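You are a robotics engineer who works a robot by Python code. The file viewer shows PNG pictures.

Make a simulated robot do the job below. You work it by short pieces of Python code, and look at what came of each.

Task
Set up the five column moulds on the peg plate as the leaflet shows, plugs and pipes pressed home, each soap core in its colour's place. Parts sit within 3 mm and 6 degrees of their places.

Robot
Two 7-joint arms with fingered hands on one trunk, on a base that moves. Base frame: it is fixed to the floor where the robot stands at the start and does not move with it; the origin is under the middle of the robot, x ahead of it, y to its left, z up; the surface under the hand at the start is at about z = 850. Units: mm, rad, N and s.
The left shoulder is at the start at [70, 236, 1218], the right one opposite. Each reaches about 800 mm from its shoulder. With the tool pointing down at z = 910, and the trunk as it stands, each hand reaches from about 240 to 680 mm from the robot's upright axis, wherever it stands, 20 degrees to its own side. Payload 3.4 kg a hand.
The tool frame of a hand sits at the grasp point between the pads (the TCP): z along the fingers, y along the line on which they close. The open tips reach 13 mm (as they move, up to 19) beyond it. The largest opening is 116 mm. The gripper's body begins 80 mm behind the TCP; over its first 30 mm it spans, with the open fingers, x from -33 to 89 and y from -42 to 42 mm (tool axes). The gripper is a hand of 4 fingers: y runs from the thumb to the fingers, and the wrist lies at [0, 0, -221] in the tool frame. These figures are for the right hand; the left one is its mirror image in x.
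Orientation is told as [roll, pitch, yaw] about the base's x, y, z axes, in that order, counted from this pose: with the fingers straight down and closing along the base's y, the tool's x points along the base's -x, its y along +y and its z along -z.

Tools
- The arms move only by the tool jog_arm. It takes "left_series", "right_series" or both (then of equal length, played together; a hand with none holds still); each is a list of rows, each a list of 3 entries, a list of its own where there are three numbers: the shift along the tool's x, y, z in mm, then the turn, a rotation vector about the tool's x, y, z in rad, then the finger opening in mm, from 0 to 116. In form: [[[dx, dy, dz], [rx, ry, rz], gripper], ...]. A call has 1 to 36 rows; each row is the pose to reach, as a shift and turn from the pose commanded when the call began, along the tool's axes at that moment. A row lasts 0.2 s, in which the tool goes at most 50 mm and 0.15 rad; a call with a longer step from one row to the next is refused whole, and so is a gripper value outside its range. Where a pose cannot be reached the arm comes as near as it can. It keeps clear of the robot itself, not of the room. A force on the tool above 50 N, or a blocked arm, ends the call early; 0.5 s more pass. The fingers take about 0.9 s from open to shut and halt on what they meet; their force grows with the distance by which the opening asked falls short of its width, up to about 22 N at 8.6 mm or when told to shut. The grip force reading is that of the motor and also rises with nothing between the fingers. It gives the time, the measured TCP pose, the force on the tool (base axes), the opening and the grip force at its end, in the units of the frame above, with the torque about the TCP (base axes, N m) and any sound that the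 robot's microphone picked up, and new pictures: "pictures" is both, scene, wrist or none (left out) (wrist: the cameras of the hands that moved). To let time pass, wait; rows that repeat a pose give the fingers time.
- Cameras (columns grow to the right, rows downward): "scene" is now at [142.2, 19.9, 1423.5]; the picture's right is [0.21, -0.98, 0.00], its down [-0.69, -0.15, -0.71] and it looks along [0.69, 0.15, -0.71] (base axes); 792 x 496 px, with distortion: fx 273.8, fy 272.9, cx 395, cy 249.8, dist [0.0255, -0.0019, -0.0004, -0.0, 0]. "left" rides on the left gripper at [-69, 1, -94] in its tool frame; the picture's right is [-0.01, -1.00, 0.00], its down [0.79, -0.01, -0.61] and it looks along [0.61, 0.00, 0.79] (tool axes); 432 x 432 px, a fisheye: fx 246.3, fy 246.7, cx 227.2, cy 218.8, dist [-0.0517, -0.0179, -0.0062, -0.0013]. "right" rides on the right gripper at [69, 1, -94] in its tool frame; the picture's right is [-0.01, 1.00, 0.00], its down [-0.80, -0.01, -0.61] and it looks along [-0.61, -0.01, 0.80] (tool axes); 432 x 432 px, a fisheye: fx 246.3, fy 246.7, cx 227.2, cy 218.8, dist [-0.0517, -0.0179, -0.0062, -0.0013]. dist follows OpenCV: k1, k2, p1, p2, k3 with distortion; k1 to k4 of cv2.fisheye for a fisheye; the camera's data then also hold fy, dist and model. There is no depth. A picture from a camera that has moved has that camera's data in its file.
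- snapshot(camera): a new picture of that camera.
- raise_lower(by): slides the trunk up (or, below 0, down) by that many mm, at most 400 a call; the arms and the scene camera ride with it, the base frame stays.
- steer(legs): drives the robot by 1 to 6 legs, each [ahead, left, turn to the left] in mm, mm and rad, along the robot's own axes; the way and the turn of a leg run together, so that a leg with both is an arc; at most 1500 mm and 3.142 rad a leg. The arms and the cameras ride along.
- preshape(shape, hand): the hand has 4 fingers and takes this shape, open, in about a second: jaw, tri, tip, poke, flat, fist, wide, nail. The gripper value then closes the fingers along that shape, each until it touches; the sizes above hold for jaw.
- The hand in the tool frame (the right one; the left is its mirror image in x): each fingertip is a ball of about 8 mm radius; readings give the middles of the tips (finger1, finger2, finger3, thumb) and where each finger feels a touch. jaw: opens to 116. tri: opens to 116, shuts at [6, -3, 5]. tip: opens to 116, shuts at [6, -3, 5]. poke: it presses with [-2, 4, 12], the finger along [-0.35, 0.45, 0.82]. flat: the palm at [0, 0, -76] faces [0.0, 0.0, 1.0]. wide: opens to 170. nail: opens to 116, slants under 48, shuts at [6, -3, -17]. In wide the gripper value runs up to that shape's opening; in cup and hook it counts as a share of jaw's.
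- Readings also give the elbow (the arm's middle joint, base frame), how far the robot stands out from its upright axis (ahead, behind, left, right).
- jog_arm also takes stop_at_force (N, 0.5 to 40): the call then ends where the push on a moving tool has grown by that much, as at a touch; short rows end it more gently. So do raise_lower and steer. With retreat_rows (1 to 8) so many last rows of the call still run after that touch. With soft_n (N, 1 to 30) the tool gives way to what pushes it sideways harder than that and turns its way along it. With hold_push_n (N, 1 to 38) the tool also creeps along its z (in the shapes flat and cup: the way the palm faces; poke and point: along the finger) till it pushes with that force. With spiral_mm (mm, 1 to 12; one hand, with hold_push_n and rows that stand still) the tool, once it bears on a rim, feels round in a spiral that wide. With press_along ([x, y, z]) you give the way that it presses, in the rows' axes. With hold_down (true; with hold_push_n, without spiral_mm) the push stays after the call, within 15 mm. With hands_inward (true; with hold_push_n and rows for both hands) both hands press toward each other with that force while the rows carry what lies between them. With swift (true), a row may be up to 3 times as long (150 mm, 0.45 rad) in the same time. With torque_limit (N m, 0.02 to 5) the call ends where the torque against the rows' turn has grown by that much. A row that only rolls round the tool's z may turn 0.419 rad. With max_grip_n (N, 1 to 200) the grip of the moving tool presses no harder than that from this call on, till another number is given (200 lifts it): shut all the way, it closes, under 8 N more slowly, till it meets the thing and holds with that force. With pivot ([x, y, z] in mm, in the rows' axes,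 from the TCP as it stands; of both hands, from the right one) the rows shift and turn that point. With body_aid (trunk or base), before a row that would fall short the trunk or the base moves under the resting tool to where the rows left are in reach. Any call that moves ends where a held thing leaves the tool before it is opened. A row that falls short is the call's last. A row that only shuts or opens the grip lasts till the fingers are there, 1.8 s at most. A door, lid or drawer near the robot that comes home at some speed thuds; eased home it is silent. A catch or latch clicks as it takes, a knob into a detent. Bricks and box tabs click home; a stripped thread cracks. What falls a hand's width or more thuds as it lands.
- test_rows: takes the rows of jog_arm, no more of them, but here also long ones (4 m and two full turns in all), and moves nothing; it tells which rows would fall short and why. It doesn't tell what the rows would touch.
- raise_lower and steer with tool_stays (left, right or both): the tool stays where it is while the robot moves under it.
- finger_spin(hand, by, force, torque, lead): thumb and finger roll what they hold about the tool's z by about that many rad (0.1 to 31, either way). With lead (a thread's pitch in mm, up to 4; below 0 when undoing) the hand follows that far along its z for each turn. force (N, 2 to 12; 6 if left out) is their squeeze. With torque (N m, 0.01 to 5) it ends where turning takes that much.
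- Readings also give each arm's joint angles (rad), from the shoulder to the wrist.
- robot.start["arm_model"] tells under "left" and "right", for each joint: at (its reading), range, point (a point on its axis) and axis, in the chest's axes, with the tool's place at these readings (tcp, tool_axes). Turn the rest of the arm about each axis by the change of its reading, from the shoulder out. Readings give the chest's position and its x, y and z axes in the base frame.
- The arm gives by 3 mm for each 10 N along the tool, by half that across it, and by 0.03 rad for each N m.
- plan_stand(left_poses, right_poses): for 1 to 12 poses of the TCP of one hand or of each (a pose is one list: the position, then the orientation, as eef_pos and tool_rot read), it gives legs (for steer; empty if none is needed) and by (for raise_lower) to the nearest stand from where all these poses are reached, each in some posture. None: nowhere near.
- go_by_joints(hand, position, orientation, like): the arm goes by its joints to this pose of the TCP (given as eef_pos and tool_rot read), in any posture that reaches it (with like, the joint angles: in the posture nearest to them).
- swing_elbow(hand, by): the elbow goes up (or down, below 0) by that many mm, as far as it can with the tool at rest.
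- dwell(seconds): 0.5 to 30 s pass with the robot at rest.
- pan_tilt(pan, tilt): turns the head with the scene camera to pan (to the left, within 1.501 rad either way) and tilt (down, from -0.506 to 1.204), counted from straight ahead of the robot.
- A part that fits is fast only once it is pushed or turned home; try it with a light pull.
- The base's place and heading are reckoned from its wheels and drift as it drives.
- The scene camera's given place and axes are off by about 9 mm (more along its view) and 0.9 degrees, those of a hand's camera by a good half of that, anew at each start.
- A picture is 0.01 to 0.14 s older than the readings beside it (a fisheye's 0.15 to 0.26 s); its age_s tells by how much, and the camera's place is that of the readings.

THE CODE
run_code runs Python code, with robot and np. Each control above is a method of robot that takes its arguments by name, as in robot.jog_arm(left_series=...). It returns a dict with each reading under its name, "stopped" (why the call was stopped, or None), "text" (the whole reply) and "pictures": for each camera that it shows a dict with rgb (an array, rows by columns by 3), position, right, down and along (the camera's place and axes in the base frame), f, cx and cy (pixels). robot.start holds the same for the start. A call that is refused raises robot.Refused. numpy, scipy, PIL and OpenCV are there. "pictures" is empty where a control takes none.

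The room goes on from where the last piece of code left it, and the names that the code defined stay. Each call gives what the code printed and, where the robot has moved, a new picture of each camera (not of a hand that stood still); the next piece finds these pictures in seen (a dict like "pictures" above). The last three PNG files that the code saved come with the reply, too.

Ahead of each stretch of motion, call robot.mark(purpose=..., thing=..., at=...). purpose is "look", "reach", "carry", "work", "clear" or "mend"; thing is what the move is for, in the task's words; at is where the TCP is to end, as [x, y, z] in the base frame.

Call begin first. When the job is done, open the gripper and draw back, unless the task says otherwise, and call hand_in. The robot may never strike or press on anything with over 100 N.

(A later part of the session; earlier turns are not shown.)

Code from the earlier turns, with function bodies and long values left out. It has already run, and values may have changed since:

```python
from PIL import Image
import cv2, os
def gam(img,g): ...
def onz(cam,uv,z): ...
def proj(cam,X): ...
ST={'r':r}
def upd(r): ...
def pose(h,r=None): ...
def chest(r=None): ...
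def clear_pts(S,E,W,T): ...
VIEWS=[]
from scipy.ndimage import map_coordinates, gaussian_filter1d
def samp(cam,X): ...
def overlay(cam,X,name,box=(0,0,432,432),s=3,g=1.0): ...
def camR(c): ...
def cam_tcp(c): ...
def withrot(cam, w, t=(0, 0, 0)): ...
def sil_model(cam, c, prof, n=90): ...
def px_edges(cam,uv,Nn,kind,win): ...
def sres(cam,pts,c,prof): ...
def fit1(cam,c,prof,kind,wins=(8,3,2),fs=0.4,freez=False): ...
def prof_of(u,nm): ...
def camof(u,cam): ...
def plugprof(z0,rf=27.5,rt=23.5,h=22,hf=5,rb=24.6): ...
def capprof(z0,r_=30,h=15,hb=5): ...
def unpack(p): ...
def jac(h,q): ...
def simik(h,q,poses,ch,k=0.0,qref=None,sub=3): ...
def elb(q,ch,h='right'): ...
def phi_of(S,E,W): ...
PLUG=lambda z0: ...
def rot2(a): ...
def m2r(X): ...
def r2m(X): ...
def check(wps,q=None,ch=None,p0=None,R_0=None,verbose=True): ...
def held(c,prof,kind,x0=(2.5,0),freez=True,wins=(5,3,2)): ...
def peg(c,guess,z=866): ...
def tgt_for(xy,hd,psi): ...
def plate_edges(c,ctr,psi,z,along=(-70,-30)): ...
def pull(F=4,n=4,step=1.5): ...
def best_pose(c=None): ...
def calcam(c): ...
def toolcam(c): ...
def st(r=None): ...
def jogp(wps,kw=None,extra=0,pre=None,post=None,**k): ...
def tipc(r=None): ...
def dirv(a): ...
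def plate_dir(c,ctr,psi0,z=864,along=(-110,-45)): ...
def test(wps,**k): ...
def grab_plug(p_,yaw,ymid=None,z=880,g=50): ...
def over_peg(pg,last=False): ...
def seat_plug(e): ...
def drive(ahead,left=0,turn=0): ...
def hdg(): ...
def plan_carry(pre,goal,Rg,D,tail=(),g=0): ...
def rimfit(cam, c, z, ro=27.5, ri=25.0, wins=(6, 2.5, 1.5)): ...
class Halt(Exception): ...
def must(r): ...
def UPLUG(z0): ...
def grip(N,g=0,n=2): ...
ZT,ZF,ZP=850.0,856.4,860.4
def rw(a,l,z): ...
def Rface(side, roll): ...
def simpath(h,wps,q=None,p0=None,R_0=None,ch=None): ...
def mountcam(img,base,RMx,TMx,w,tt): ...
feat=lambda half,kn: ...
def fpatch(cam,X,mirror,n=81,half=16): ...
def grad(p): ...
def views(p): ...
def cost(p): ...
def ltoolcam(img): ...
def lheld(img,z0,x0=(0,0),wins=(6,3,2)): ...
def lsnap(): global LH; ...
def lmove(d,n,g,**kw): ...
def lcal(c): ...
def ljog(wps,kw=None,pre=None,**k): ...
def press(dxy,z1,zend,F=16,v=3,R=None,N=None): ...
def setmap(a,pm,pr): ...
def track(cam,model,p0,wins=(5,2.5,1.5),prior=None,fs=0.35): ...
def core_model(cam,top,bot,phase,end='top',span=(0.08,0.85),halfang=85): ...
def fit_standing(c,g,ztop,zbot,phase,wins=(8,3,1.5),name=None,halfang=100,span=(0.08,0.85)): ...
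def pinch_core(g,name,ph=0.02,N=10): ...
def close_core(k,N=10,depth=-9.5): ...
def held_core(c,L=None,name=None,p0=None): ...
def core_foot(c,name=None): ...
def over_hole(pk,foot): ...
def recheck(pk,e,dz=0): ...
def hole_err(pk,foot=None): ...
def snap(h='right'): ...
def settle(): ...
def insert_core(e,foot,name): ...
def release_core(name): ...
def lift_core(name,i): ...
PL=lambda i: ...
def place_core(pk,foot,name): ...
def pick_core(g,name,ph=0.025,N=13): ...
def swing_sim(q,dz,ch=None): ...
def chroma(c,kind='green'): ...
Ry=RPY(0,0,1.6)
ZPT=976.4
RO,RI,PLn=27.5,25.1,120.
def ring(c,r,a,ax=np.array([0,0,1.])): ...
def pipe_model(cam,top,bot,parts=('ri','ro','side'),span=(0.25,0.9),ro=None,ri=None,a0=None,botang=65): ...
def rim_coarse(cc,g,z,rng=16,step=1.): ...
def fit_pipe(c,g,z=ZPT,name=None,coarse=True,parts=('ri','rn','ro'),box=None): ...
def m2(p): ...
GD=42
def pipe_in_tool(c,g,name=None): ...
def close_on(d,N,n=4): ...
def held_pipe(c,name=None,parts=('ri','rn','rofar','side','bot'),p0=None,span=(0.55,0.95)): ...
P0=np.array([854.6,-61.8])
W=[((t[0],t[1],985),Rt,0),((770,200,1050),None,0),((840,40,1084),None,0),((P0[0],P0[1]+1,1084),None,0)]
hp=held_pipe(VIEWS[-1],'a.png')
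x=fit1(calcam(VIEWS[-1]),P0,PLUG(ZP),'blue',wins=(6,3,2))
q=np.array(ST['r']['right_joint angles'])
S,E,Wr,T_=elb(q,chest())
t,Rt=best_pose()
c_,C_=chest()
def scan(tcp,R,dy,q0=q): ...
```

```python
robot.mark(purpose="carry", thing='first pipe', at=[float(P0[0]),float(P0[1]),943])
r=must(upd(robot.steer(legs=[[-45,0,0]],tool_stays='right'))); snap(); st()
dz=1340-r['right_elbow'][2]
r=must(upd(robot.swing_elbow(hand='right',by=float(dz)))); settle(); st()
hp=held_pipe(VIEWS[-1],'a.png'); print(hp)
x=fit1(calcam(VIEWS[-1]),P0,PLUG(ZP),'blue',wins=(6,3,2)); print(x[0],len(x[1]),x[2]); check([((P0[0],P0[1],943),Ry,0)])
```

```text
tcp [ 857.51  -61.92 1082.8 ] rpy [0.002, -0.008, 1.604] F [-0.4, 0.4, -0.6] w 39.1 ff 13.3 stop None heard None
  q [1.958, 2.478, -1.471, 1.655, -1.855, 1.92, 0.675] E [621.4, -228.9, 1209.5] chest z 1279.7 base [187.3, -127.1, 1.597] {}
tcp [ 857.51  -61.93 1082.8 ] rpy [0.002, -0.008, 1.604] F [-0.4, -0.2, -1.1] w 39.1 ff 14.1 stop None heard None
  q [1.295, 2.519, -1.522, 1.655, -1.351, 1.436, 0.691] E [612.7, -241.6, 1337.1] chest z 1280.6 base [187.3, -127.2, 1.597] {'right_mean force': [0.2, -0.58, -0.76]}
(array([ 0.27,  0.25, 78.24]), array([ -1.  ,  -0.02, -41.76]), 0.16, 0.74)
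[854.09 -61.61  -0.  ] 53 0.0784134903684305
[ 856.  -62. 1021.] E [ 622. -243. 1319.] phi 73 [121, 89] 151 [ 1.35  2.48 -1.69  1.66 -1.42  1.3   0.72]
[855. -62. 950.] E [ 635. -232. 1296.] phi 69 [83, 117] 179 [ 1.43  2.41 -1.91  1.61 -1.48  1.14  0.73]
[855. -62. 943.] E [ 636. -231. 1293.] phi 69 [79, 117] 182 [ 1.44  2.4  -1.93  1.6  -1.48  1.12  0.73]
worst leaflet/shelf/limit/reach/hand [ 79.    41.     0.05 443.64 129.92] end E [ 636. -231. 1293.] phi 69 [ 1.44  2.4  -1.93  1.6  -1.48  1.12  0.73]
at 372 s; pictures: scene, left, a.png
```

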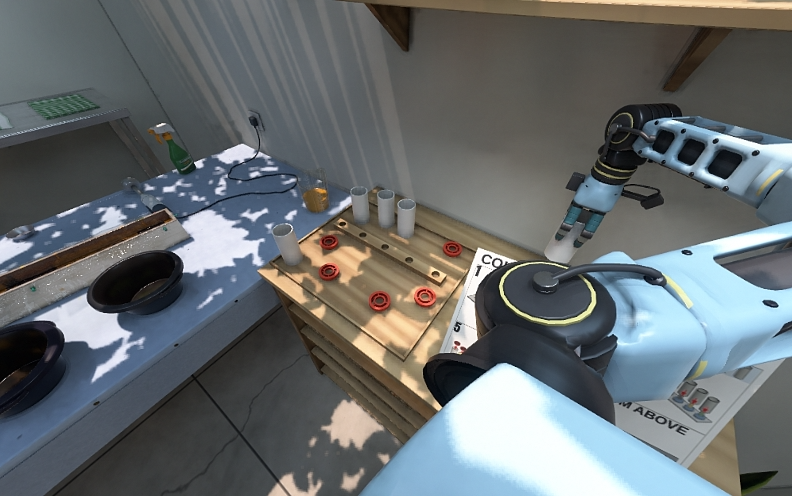

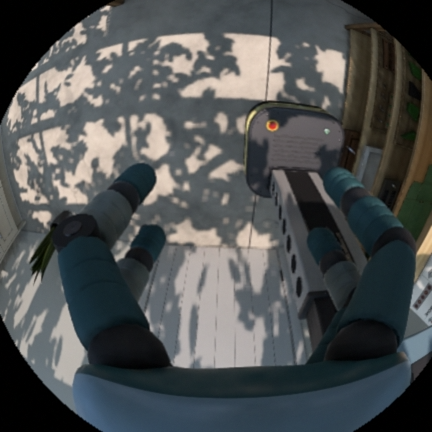

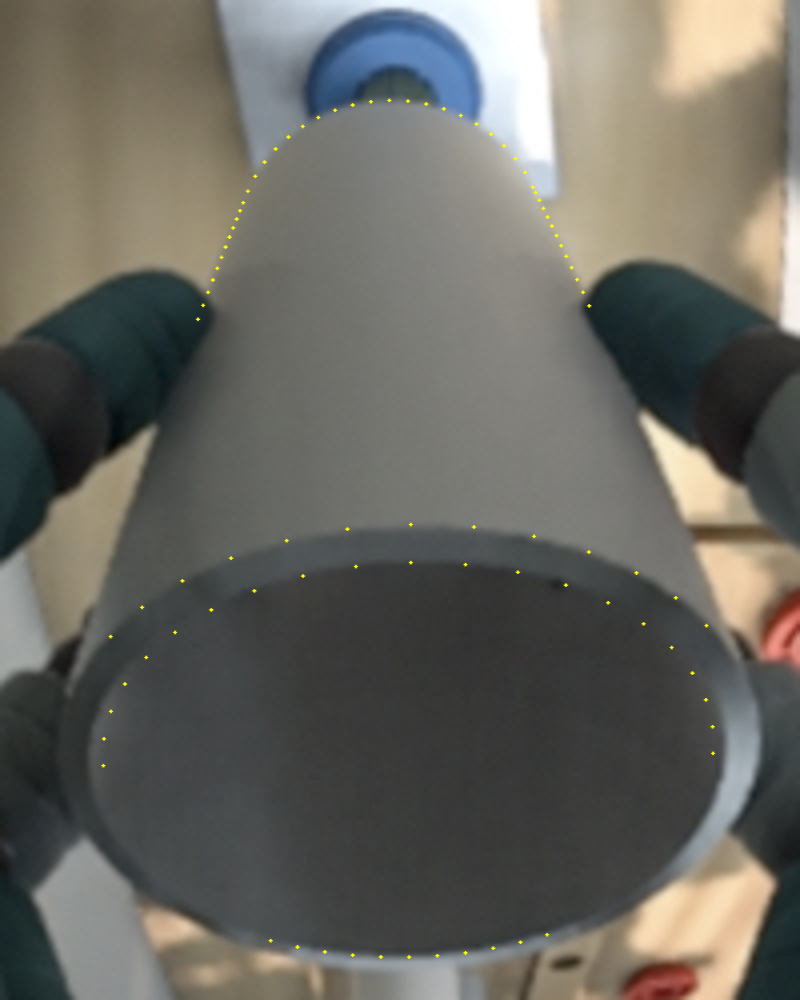

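```python
def held_pipe2(c,ztop,name=None,span=(0.6,0.95),botang=65):
    cc=toolcam(c); parts=('ri','rn','side','bot')
    m=lambda p:pipe_model(cc,(p[0],p[1],ztop),(p[2],p[3],ztop-PLn),parts,span=span,a0=np.pi,botang=botang)
    p,e,fr=track(cc,m,np.zeros(4),(5,2.5,1.5))
    if name: overlay(cc,m(p)[0],name,(160,60,300,240),5,0.75)
    return np.array([-p[2],p[3],PLn-ztop]),np.array([-p[0],p[1],-ztop]),e,fr
hp=held_pipe2(VIEWS[-1],43.5); print(hp); foot=hp[0]; pk=x[0][:2].copy(); T=tgt_for(pk,foot,1.6)
must(jogp([((T[0],T[1],1070),Ry,0),((T[0],T[1],ZP+24.3+8+foot[2]),None,0)],v=16,blend=4,kw=dict(stop_at_force=None) if False else None)); settle(); st()
hp=held_pipe2(VIEWS[-1],43.5,'a.png'); print(hp); e=hole_err(pk,hp[0])
```

```text
(array([ 0.39,  0.23, 76.5 ]), array([ -0.07,   0.01, -43.5 ]), 0.3, 0.7)
tcp [854.94 -58.36 969.64] rpy [-0.002, 0.001, 1.602] F [0.2, -1.3, -0.7] w 39.1 ff 14.1 stop None heard None
  q [1.377, 2.431, -1.836, 1.635, -1.442, 1.171, 0.724] E [629.0, -231.7, 1307.0] chest z 1276.0 base [187.3, -127.2, 1.597] {'right_mean force': [-0.1, 0.12, -0.35]}
(array([ 0.58,  0.06, 76.5 ]), array([  0.16,  -0.32, -43.5 ]), 0.14, 0.81)
foot at [855.05 -59.03 893.14] plug [854.83 -60.58  -0.  ] 34 0.1 err [-0.22 -1.55] age 0.2
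at 376 s; pictures: scene, right, a.png
```

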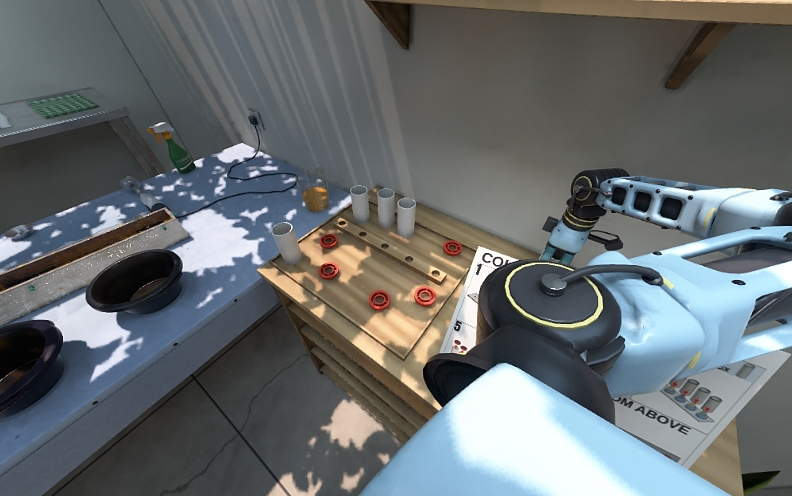

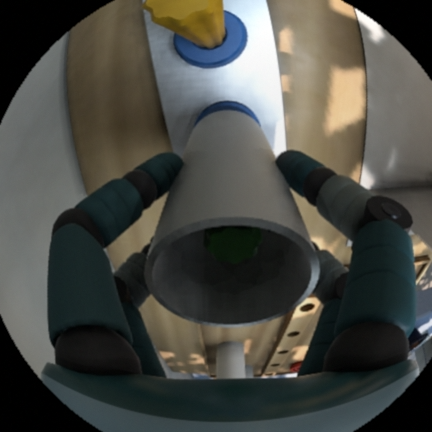

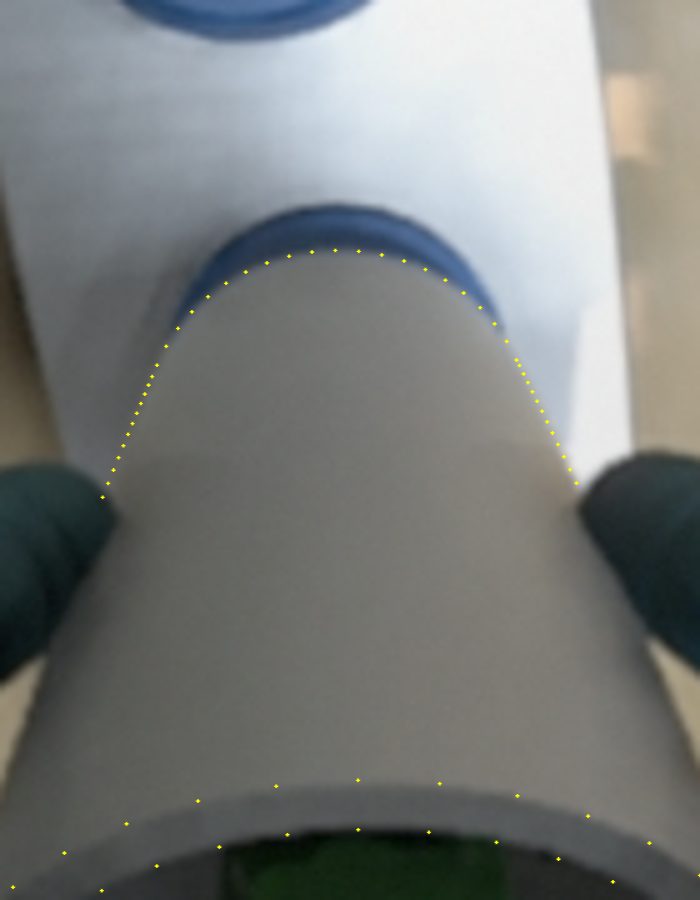

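```python
t,Rt=best_pose(); foot=hp[0]
robot.mark(purpose="work", thing='first pipe', at=[float(t[0]+e[0]),float(t[1]+e[1]),943])
r=press(e,t[2]-3,ZP+6.5+foot[2]-7,F=16,v=3,N=20); t,Rt=best_pose(); print('foot',t+Rt@foot); print(r['text'][:600])
print(held_pipe(VIEWS[-1],'a.png'))
```

```text
tcp [854.15 -61.59 944.26] rpy [-0.002, -0.0, 1.603] F [-0.1, 1.1, 3.9] w 39.2 ff 19.7 stop stopped in row 12 (right hand): the force on the tool changed by as mu heard snap
  q [1.396, 2.398, -1.915, 1.602, -1.447, 1.105, 0.719] E [633.7, -228.7, 1298.8] chest z 1275.8 base [187.3, -127.2, 1.597] {}
foot [854.23 -62.16 867.76]
clock: 378.9
left_eef_pos: [-110.2, 183.6, 1118.5]
left_tool_rot: [-0.003, 0.002, 1.603]
left_wrist_force: [-0.1, -0.9, 0.0]
left_moment: [-0.01, -0.01, 0.0]
left_grip_width: 78.7
left_finger_force: 0.0
left_shape: jaw
left_fingertips: [[-19.4, 47.5, 3.8], [19.1, 48.1, 4.3], [19.1, -47.8, 3.6], [-19.0, -48.4, 5.2]]
left_joint angles: [2.321, 1.529, -2.077, 2.409, -1.365, 1.71, -0.677]
left_elbow: [-321.5, -30.7, 1291.0]
right_eef_pos: [854.5, -62.1, 944.6]
right_tool_rot: [-0.003, 0.0, 1.602]
right_wrist_force: [-0.1, 1.1, 3.9]
right_moment: [0.05, 0.06, -0.02]
right_grip_width: 39.2
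right_fin
(array([ 1.42,  0.07, 77.53]), array([ -0.63,  -0.94, -42.47]), 0.24, 0.78)
at 379 s; pictures: scene, right, a.png
```

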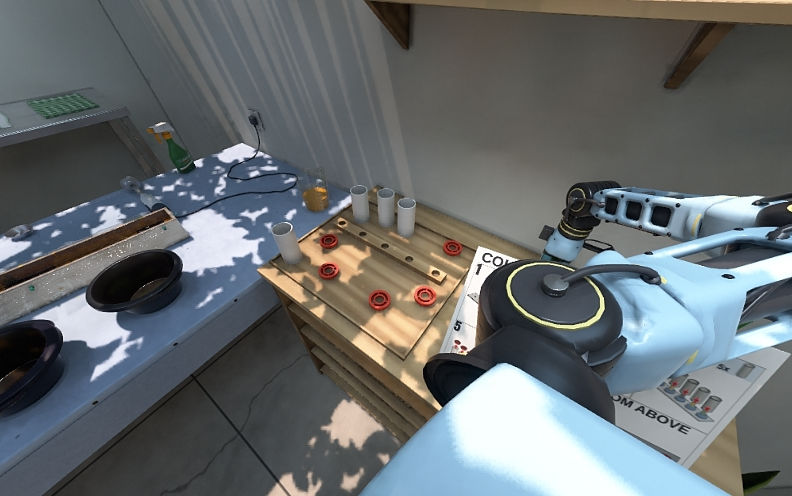

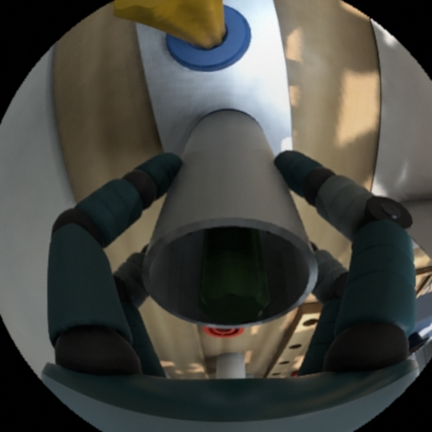

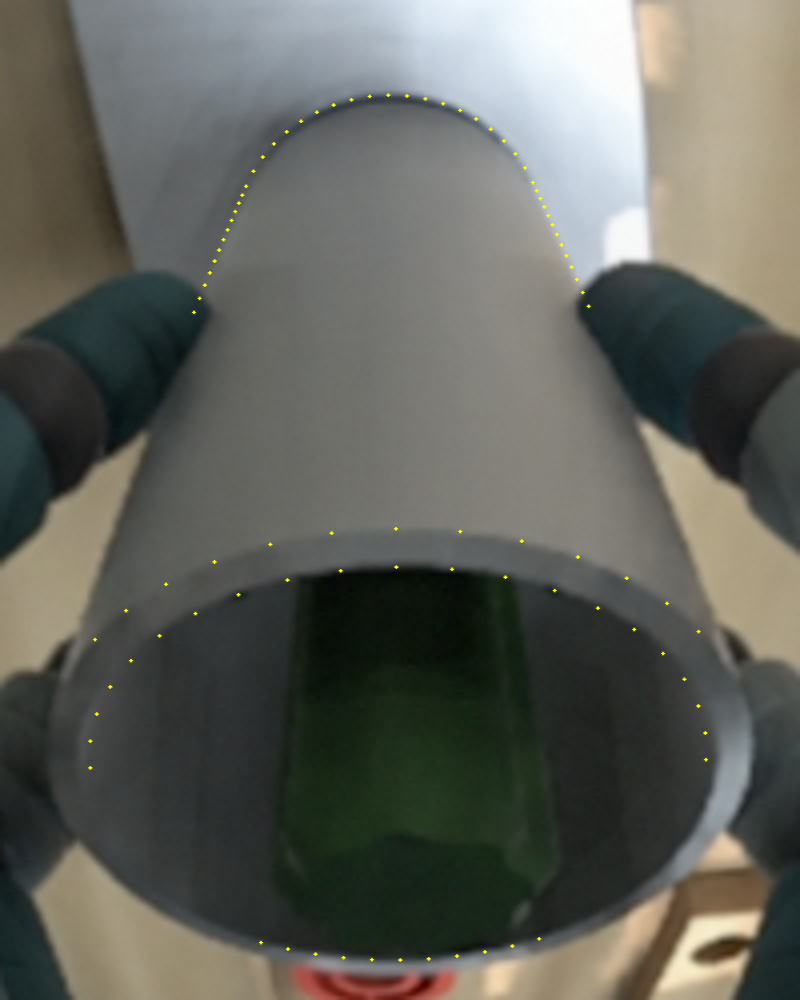

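```python
r=pull(F=6,n=4,step=1.5); st()
sc=robot.snapshot(camera='scene')['pictures']['scene']
PP={}
for nm,uv in dict(B=(406,203),C=(386,193),D=(359,190),E=(284,229)).items():
    q_=onz(sc,np.array([uv],float),976.4)[0]; PP[nm]=rimfit(sc,q_[:2],976.4)[0][:2]+[8,-3]; print(nm,q_,PP[nm])
t,Rt=best_pose(); B=PP['B']
for D in (90,110,130):
    W=plan_carry([((t[0],t[1],1030),Rt,85)],(B[0],B[1],1008),Ry,D,tail=[((B[0],B[1],934),Ry,72)],g=85)
```

```text
pull: [1.2, -1.6, -2.0] [854.12 -61.57 944.47] stopped in row 4 (right hand): the force on the tool changed None
tcp [854.12 -61.57 944.47] rpy [-0.001, -0.0, 1.603] F [1.2, -1.6, -2.0] w 39.2 ff 19.9 stop stopped in row 4 (right hand): the force on the tool changed by as muc heard None
  q [1.391, 2.4, -1.915, 1.607, -1.445, 1.101, 0.721] E [632.1, -224.0, 1300.1] chest z 1276.1 base [187.3, -127.2, 1.597] {}
B [832.64 368.81 976.4 ] [841.86 365.84]
C [837.62 451.33 976.4 ] [843.29 449.67]
D [797.87 531.91 976.4 ] [805.81 532.67]
E [530.76 567.02 976.4 ] [535.21 571.51]
worst leaflet/shelf/limit/reach/hand [ 72.    73.     0.09 534.21 149.05] end E [ 692.   14. 1263.] phi 86 [ 1.28  1.45 -1.39  1.   -1.54  1.46  1.11]
drive clearance [ 72.   107.   222.58]
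worst leaflet/shelf/limit/reach/hand [ 60.   109.     0.58 545.65 272.38] end E [ 684.  120. 1243.] phi 76 [ 1.13  1.37 -1.46  0.89 -1.43  1.27  1.07]
worst leaflet/shelf/limit/reach/hand [ 77.    73.     0.1  522.55 149.06] end E [ 697.   -8. 1268.] phi 84 [ 1.26  1.53 -1.41  1.1  -1.52  1.44  1.13]
drive clearance [ 77.   100.   215.03]
worst leaflet/shelf/limit/reach/hand [ 70.   102.     0.6  534.24 272.38] end E [ 690.  120. 1251.] phi 73 [ 1.13  1.45 -1.51  1.   -1.41  1.23  1.09]
worst leaflet/shelf/limit/reach/hand [ 82.    73.     0.1  511.4  149.08] end E [ 700.  -28. 1274.] phi 82 [ 1.25  1.61 -1.43  1.18 -1.5   1.42  1.13]
drive clearance [ 82.    94.   208.98]
worst leaflet/shelf/limit/reach/hand [ 78.    96.     0.62 523.35 272.38] end E [ 694.  121. 1259.] phi 71 [ 1.14  1.53 -1.55  1.09 -1.39  1.2   1.1 ]
at 381 s; pictures: scene
```

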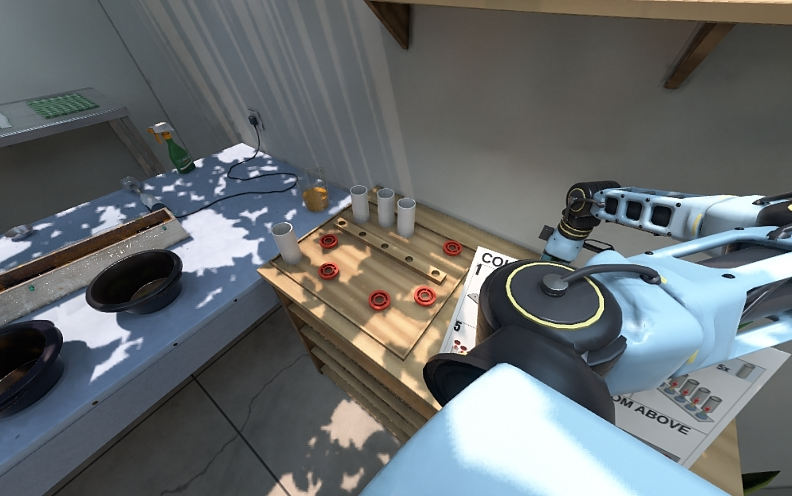

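```python
def release_pipe(name,z=1022,g=78):
    t,Rt=best_pose(); robot.mark(purpose="clear", thing=name, at=[float(t[0]),float(t[1]),z])
    return must(jogp([((t[0],t[1],z),Rt,g)],pre=g,v=25,ease=False))
D=110; t,Rt=best_pose()
W=plan_carry([((t[0],t[1],1022),Rt,78),((t[0]-2,t[1]+15,1030),Rt,80)],(B[0],B[1],1010),Ry,D,g=82)
release_pipe('first pipe'); V_rel=VIEWS[-1]
robot.mark(purpose="reach", thing='second pipe', at=[float(B[0]),float(B[1]),934])
must(jogp(W[1:],v=40,blend=10)); must(drive(D)); settle()
p,e,fr=fit_pipe(VIEWS[-1],B,name='a.png'); print(p,e,fr)
Image.fromarray(gam(V_rel['rgb'],0.7)).resize((864,864),Image.BICUBIC).save('b.png')
```

```text
worst leaflet/shelf/limit/reach/hand [ 77.    73.     0.1  522.37 148.71] end E [ 697.   -8. 1268.] phi 84 [ 1.26  1.53 -1.4   1.1  -1.52  1.44  1.13]
drive clearance [ 77.   100.   214.87]
tcp [ 843.63  365.12 1008.77] rpy [0.003, 0.0, 1.596] F [0.1, 0.1, -0.3] w 81.5 ff 0.1 stop None heard None
  q [1.19, 1.559, -1.33, 1.122, -1.511, 1.442, 1.129] E [694.7, 97.8, 1266.7] chest z 1274.0 base [187.4, -16.0, 1.597] {}
[842.47 362.77  -0.35] 0.12 0.96
at 388 s; pictures: scene, right, left, a.png, b.png
```

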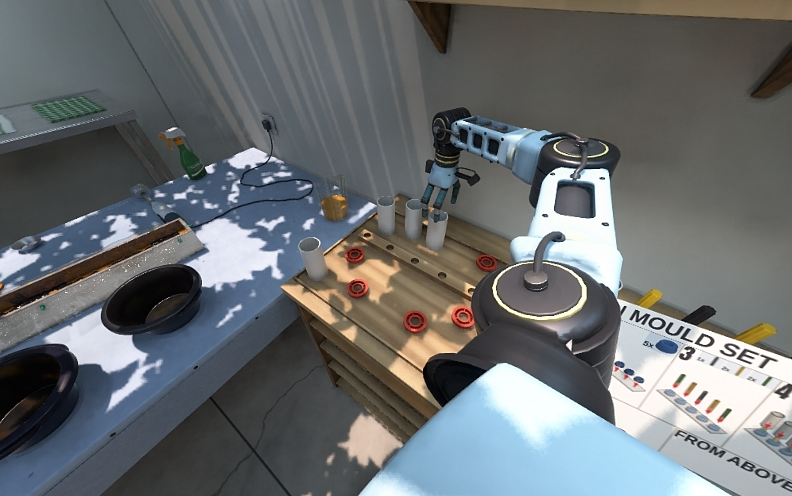

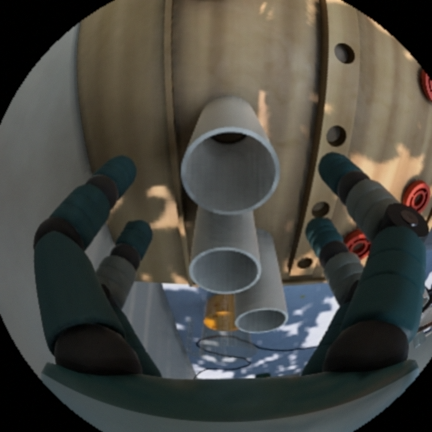

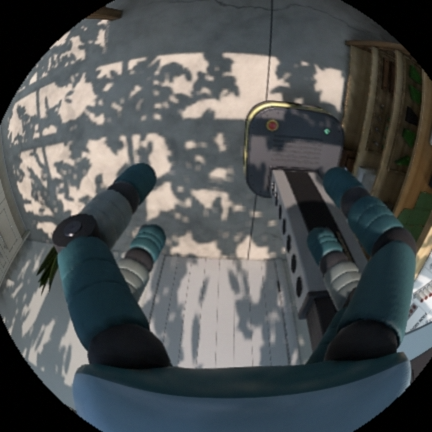

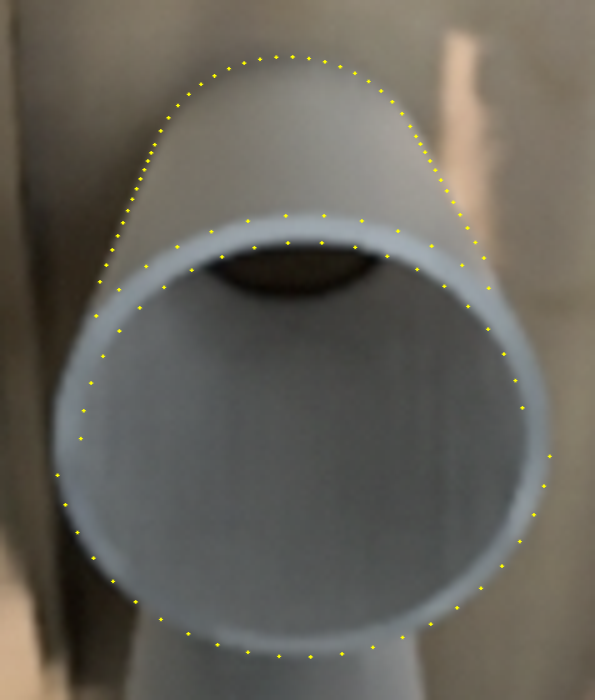

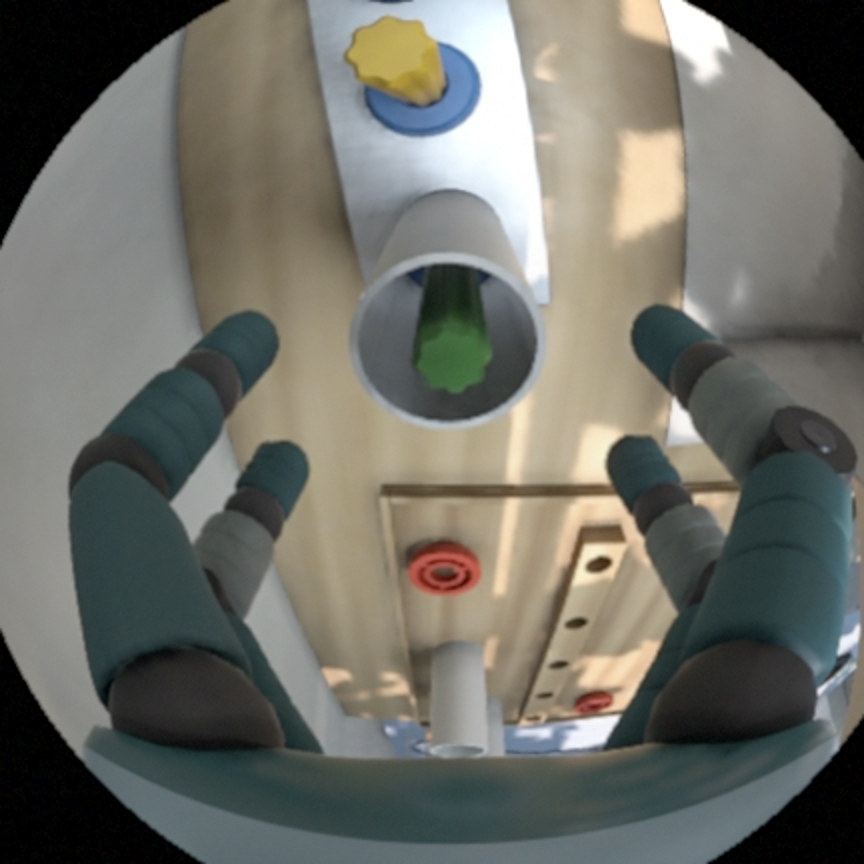

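```python
def pick_pipe(g,name,R=None):
    R=Ry if R is None else R; g=np.array(g[:2]); gg=g+(R@np.array([0,-0.6,0]))[:2]
    robot.mark(purpose="reach", thing=name, at=[float(g[0]),float(g[1]),934])
    must(jogp([((gg[0],gg[1],992),R,80),((gg[0],gg[1],ZPT-GD),None,72)],v=22,blend=6)); settle()
    k,e,fr=pipe_in_tool(VIEWS[-1],g,'a.png'); print('pipe top in tool',k,e,fr)
    if np.linalg.norm(k-[0.3,0.5,-GD])>5 or fr<0.5: raise Halt('pipe not where expected')
    d=k[:2]-[0.3,0.5]; d=d if np.abs(d).max()>1 else d*0
    r=close_on([d[0],d[1],0],14); tc=r.get('right_touch')
    if not tc or sum(v is not None for v in tc)<4: raise Halt('grip')
    t,Rt=best_pose(); return ZPT-t[2]
zt=pick_pipe(p,'second pipe'); print(zt,held_pipe2(VIEWS[-1],zt,'b.png'))
t,Rt=best_pose(); pk=np.array([869.,-146.]); zc=1005+PLn-zt; print(zc)
for D in (-200,):
    W=plan_carry([((t[0],t[1],975),Rt,0),((t[0],t[1]-60,1020),Rt,0)],(pk[0]-12,pk[1]+12,zc),Ry,D,tail=[((pk[0],pk[1],zc),Ry,0),((pk[0],pk[1],943),Ry,0)])
print([np.round(w[0]) for w in W])
```

```text
pipe top in tool [  0.21   1.58 -41.38] 0.16 0.27
Traceback (most recent call last):
  File "code154", line 11, in <module>
    zt=pick_pipe(p,'second pipe'); print(zt,held_pipe2(VIEWS[-1],zt,'b.png'))
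  File "code154", line 6, in pick_pipe
    if np.linalg.norm(k-[0.3,0.5,-GD])>5 or fr<0.5: raise Halt('pipe not where expected')
                                                    ^^^^^^^^^^^^^^^^^^^^^^^^^^^^^^^^^^^^^
Halt: pipe not where expected
at 390 s; pictures: scene, right, a.png
```

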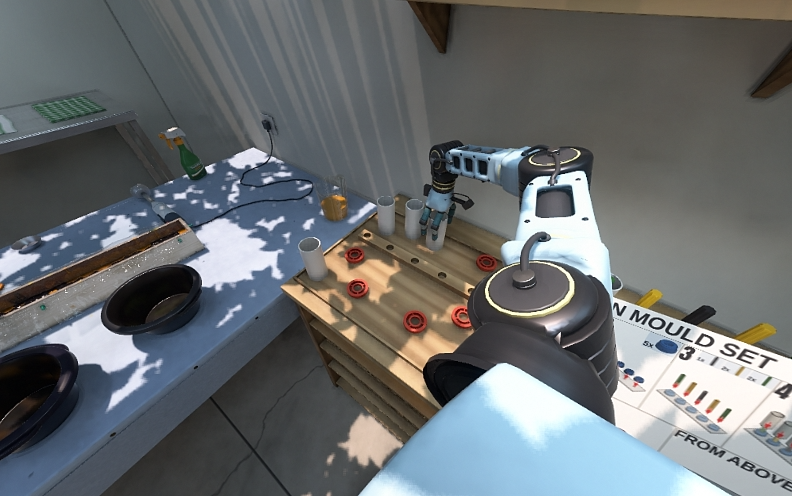

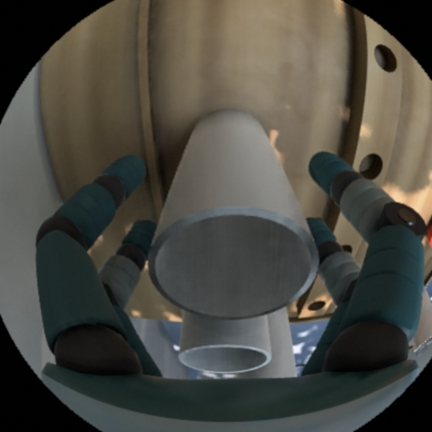

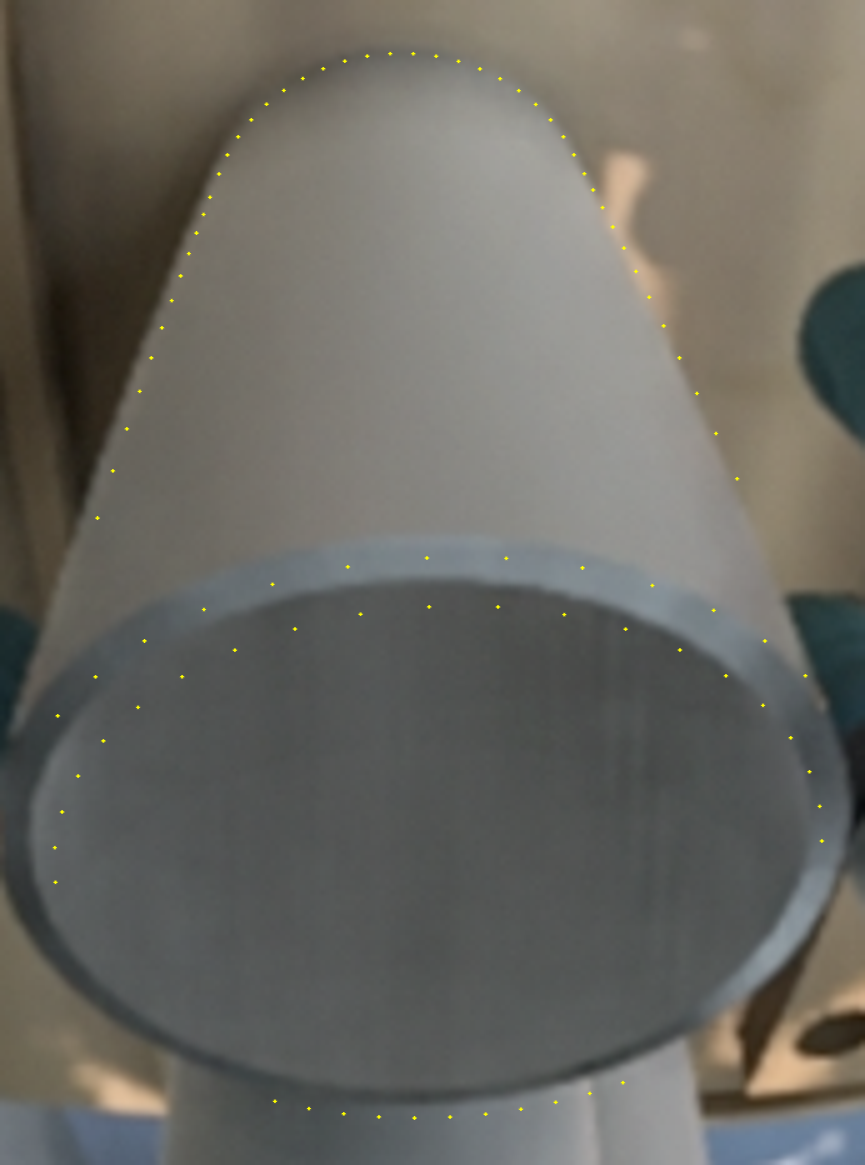

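```python
def pipe_in_tool(c,g,name=None):
    cc=calcam(c); g,_=rim_coarse(cc,g,ZPT,rng=6,step=0.5)
    p,e,fr=fit_pipe(c,np.array(g),name=name,coarse=False,parts=('ri','rn','rofar')); t,Rt=best_pose(c)
    return Rt.T@(np.r_[p[:2],ZPT+p[2]]-t),e,fr
def finish_pick(g):
    k,e,fr=pipe_in_tool(VIEWS[-1],g,None); print('pipe top in tool',k,e,fr)
    if np.linalg.norm(k-[0.3,0.5,-GD])>5 or fr<0.45: raise Halt('pipe not where expected')
    d=k[:2]-[0.3,0.5]; d=d if np.abs(d).max()>1 else d*0
    r=close_on([d[0],d[1],0],14); tc=r.get('right_touch')
    if not tc or sum(v is not None for v in tc)<4: raise Halt('grip')
    t,Rt=best_pose(); return ZPT-t[2]
def pick_pipe(g,name,R=None):
    R=Ry if R is None else R; g=np.array(g[:2]); gg=g+(R@np.array([0,-0.6,0]))[:2]
    robot.mark(purpose="reach", thing=name, at=[float(g[0]),float(g[1]),934])
    must(jogp([((gg[0],gg[1],992),R,80),((gg[0],gg[1],ZPT-GD),None,72)],v=22,blend=6)); settle()
    return finish_pick(g)
zt=finish_pick(p[:2]); print(zt,held_pipe2(VIEWS[-1],zt,'b.png'))
t,Rt=best_pose(); pk=np.array([869.,-146.]); zc=1005+PLn-zt; print(zc)
for D in (-200,):
    W=plan_carry([((t[0],t[1],975),Rt,0),((t[0],t[1]-60,1020),Rt,0)],(pk[0]-12,pk[1]+12,zc),Ry,D,tail=[((pk[0],pk[1],zc),Ry,0),((pk[0],pk[1],943),Ry,0)])
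print([np.round(w[0]) for w in W])
```

```text
pipe top in tool [ -1.88  -0.35 -40.9 ] 0.32 0.38
Traceback (most recent call last):
  File "code155", line 17, in <module>
    zt=finish_pick(p[:2]); print(zt,held_pipe2(VIEWS[-1],zt,'b.png'))
  File "code155", line 7, in finish_pick
    if np.linalg.norm(k-[0.3,0.5,-GD])>5 or fr<0.45: raise Halt('pipe not where expected')
                                                     ^^^^^^^^^^^^^^^^^^^^^^^^^^^^^^^^^^^^^
Halt: pipe not where expected
at 390 s; pictures: none, as the robot has not moved
```

```python
def grid_edge(cc,mfun,grid,d=1.2):
    im=np.sqrt(cc['rgb'].astype(float)+8); im=np.stack([cv2.GaussianBlur(im[...,k],(0,0),0.8) for k in range(3)],-1); best=[]
    for p in grid:
        X,Tn=mfun(p); uv=proj(cc,X); T=proj(cc,X+0.1*Tn)-uv; T/=np.linalg.norm(T,axis=1,keepdims=True); Nn=np.c_[T[:,1],-T[:,0]]
        a=np.stack([map_coordinates(im[...,k],(uv+d*Nn).T[::-1],order=1,mode='nearest')-map_coordinates(im[...,k],(uv-d*Nn).T[::-1],order=1,mode='nearest') for k in range(3)],-1)
        best.append(np.sqrt(np.linalg.norm(a,axis=1)).mean())
    return np.array(grid[int(np.argmax(best))],float)
def pipe_in_tool(c,g,name=None):
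    cc=calcam(c); d=cc['position'][:2]-g[:2]; a0=np.arctan2(d[1],d[0]); parts=('ri','rn','side')
    m=lambda p:pipe_model(cc,(p[0],p[1],ZPT+p[2]),(p[0],p[1],ZPT+p[2]-PLn),parts,a0=a0,span=(0.1,0.8))
    gx=np.arange(-4.5,4.6,0.5); p=grid_edge(cc,m,[(g[0]+a,g[1]+b,0) for a in gx for b in gx])
    p,e,fr=track(cc,m,p,(2.5,1.5),prior=lambda q:np.r_[q[2]*1.0]); t,Rt=best_pose(c)
    if name: overlay(cc,m(p)[0],name,(130,85,330,335),4,0.75)
    return Rt.T@(np.r_[p[:2],ZPT+p[2]]-t),e,fr
print(pipe_in_tool(VIEWS[-1],p[:2],'a.png')); st()
```

```text
(array([  1.09,   0.59, -40.45]), 0.21, 0.79)
tcp [843.36 362.47 935.38] rpy [0.003, -0.002, 1.596] F [0.3, 0.3, 0.6] w 72.2 ff 0.1 stop None heard None
  q [1.052, 1.485, -1.408, 1.038, -1.421, 1.243, 1.096] E [691.4, 114.2, 1253.0] chest z 1274.4 base [187.4, -16.1, 1.597] {'right_mean force': [0.1, -0.07, -0.19]}
at 390 s; pictures: a.png
```

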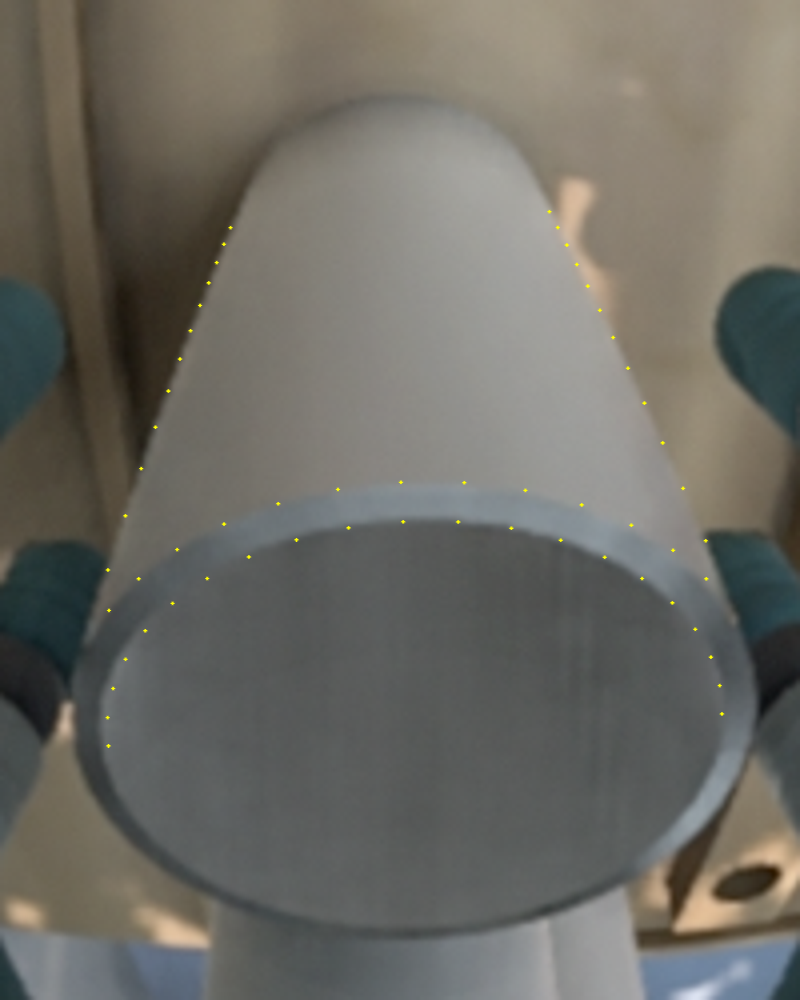

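```python
zt=finish_pick(p[:2]); print(zt,held_pipe2(VIEWS[-1],zt,'b.png'))
t,Rt=best_pose(); pk=np.array([869.,-146.]); zc=1005+PLn-zt; print(zc)
for D in (-200,):
    W=plan_carry([((t[0],t[1],975),Rt,0),((t[0],t[1]-60,1020),Rt,0)],(pk[0]-12,pk[1]+12,zc),Ry,D,tail=[((pk[0],pk[1],zc),Ry,0),((pk[0],pk[1],943),Ry,0)])
print([np.round(w[0]) for w in W])
```

```text
pipe top in tool [  1.09   0.59 -40.45] 0.21 0.79
tcp [841.97 362.49 935.56] rpy [0.003, -0.002, 1.596] F [0.3, 0.5, 0.8] w 39.3 ff 10.2 stop None heard None
  q [1.051, 1.491, -1.41, 1.049, -1.419, 1.239, 1.1] E [690.0, 112.6, 1250.9] chest z 1274.4 base [187.4, -16.1, 1.597] {'right_mean force': [-0.19, 0.03, 0.2]}
[[19.1, 28.2, 6.1], [-19.2, 27.1, 3.8], [-18.4, -26.3, 4.6], [18.8, -27.2, 3.5]] [[14.5, 24.5, 5.2], [-14.9, 23.1, 3.9], [-15.7, -21.4, 5.2], [15.5, -22.8, 4.0]]
40.84274564426221 (array([ 1.25,  0.12, 79.16]), array([  1.24,  -0.12, -40.84]), 0.16, 0.8)
1084.1572543557377
worst leaflet/shelf/limit/reach/hand [ 71.    59.     0.08 528.44 142.57] end E [ 617. -125. 1346.] phi 73 [ 1.21  2.49 -1.48  1.68 -1.3   1.41  0.75]
drive clearance [140.    34.   115.07]
worst leaflet/shelf/limit/reach/hand [ 81.    59.     0.08 453.1  120.88] end E [ 648. -308. 1298.] phi 65 [ 1.37  2.34 -1.91  1.55 -1.41  1.1   0.71]
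[array([842., 362., 975.]), array([ 842.,  302., 1020.]), array([ 852.,   66., 1084.])]
at 393 s; pictures: scene, right, b.png
```

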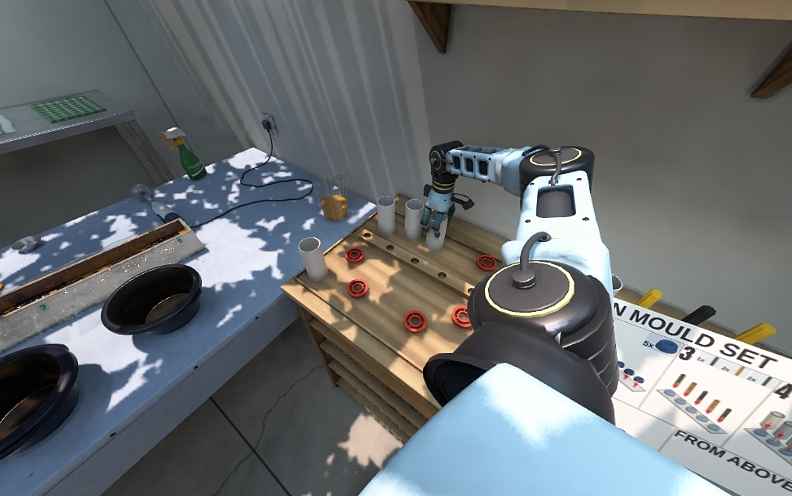

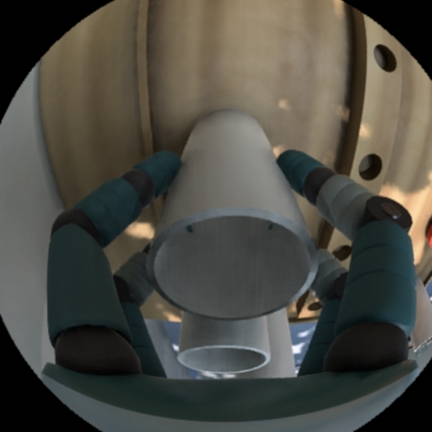

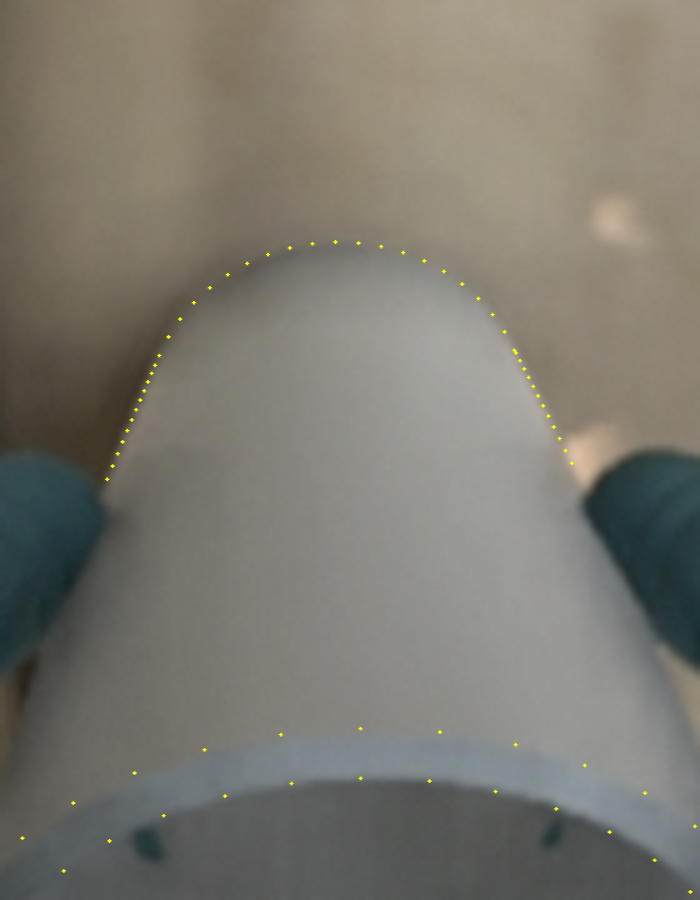

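```python
def carry_pipe(pk,name,D,pre,zt,off=(-12,12),R=None):
    R=Ry if R is None else R; zc=1008+PLn-zt
    W=plan_carry(pre,(pk[0]+off[0],pk[1]+off[1],zc),R,D)
    robot.mark(purpose="carry", thing=name, at=[float(pk[0]),float(pk[1]),945])
    must(jogp(W,v=28,blend=20))
    if D: must(drive(D))
    settle(); st()
    hp=held_pipe2(VIEWS[-1],zt,'a.png'); print(hp)
    x=fit1(calcam(VIEWS[-1]),pk,PLUG(ZP),'blue',wins=(10,4,2)); print(x[0],len(x[1]),x[2]); return hp,x
hp,x=carry_pipe(pk,'second pipe',-200,[((t[0],t[1],975),Rt,0),((t[0],t[1]-60,1020),Rt,0)],zt)
```

```text
worst leaflet/shelf/limit/reach/hand [ 71.    57.     0.08 528.44 141.79] end E [ 617. -125. 1346.] phi 73 [ 1.21  2.49 -1.47  1.68 -1.3   1.42  0.75]
drive clearance [141.    31.   114.13]
tcp [ 855.64 -132.88 1087.51] rpy [-0.006, 0.0, 1.605] F [0.9, -0.3, -1.2] w 39.1 ff 14.5 stop None heard None
  q [1.215, 2.499, -1.477, 1.679, -1.306, 1.417, 0.737] E [620.3, -322.1, 1345.2] chest z 1273.2 base [192.7, -214.4, 1.595] {}
tcp [ 855.68 -132.59 1087.45] rpy [-0.006, 0.0, 1.605] F [-0.6, -0.2, -0.9] w 39.1 ff 14.2 stop None heard None
  q [1.215, 2.499, -1.477, 1.679, -1.306, 1.417, 0.737] E [620.3, -322.1, 1345.2] chest z 1273.2 base [192.6, -214.4, 1.595] {'right_mean force': [-0.07, -0.05, -0.8]}
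(array([ 1.17, -0.26, 79.16]), array([  0.8 ,  -0.41, -40.84]), 0.35, 0.71)
[ 868.19 -146.63    0.  ] 63 0.10771903088581411
at 399 s; pictures: scene, right, left, a.png
```

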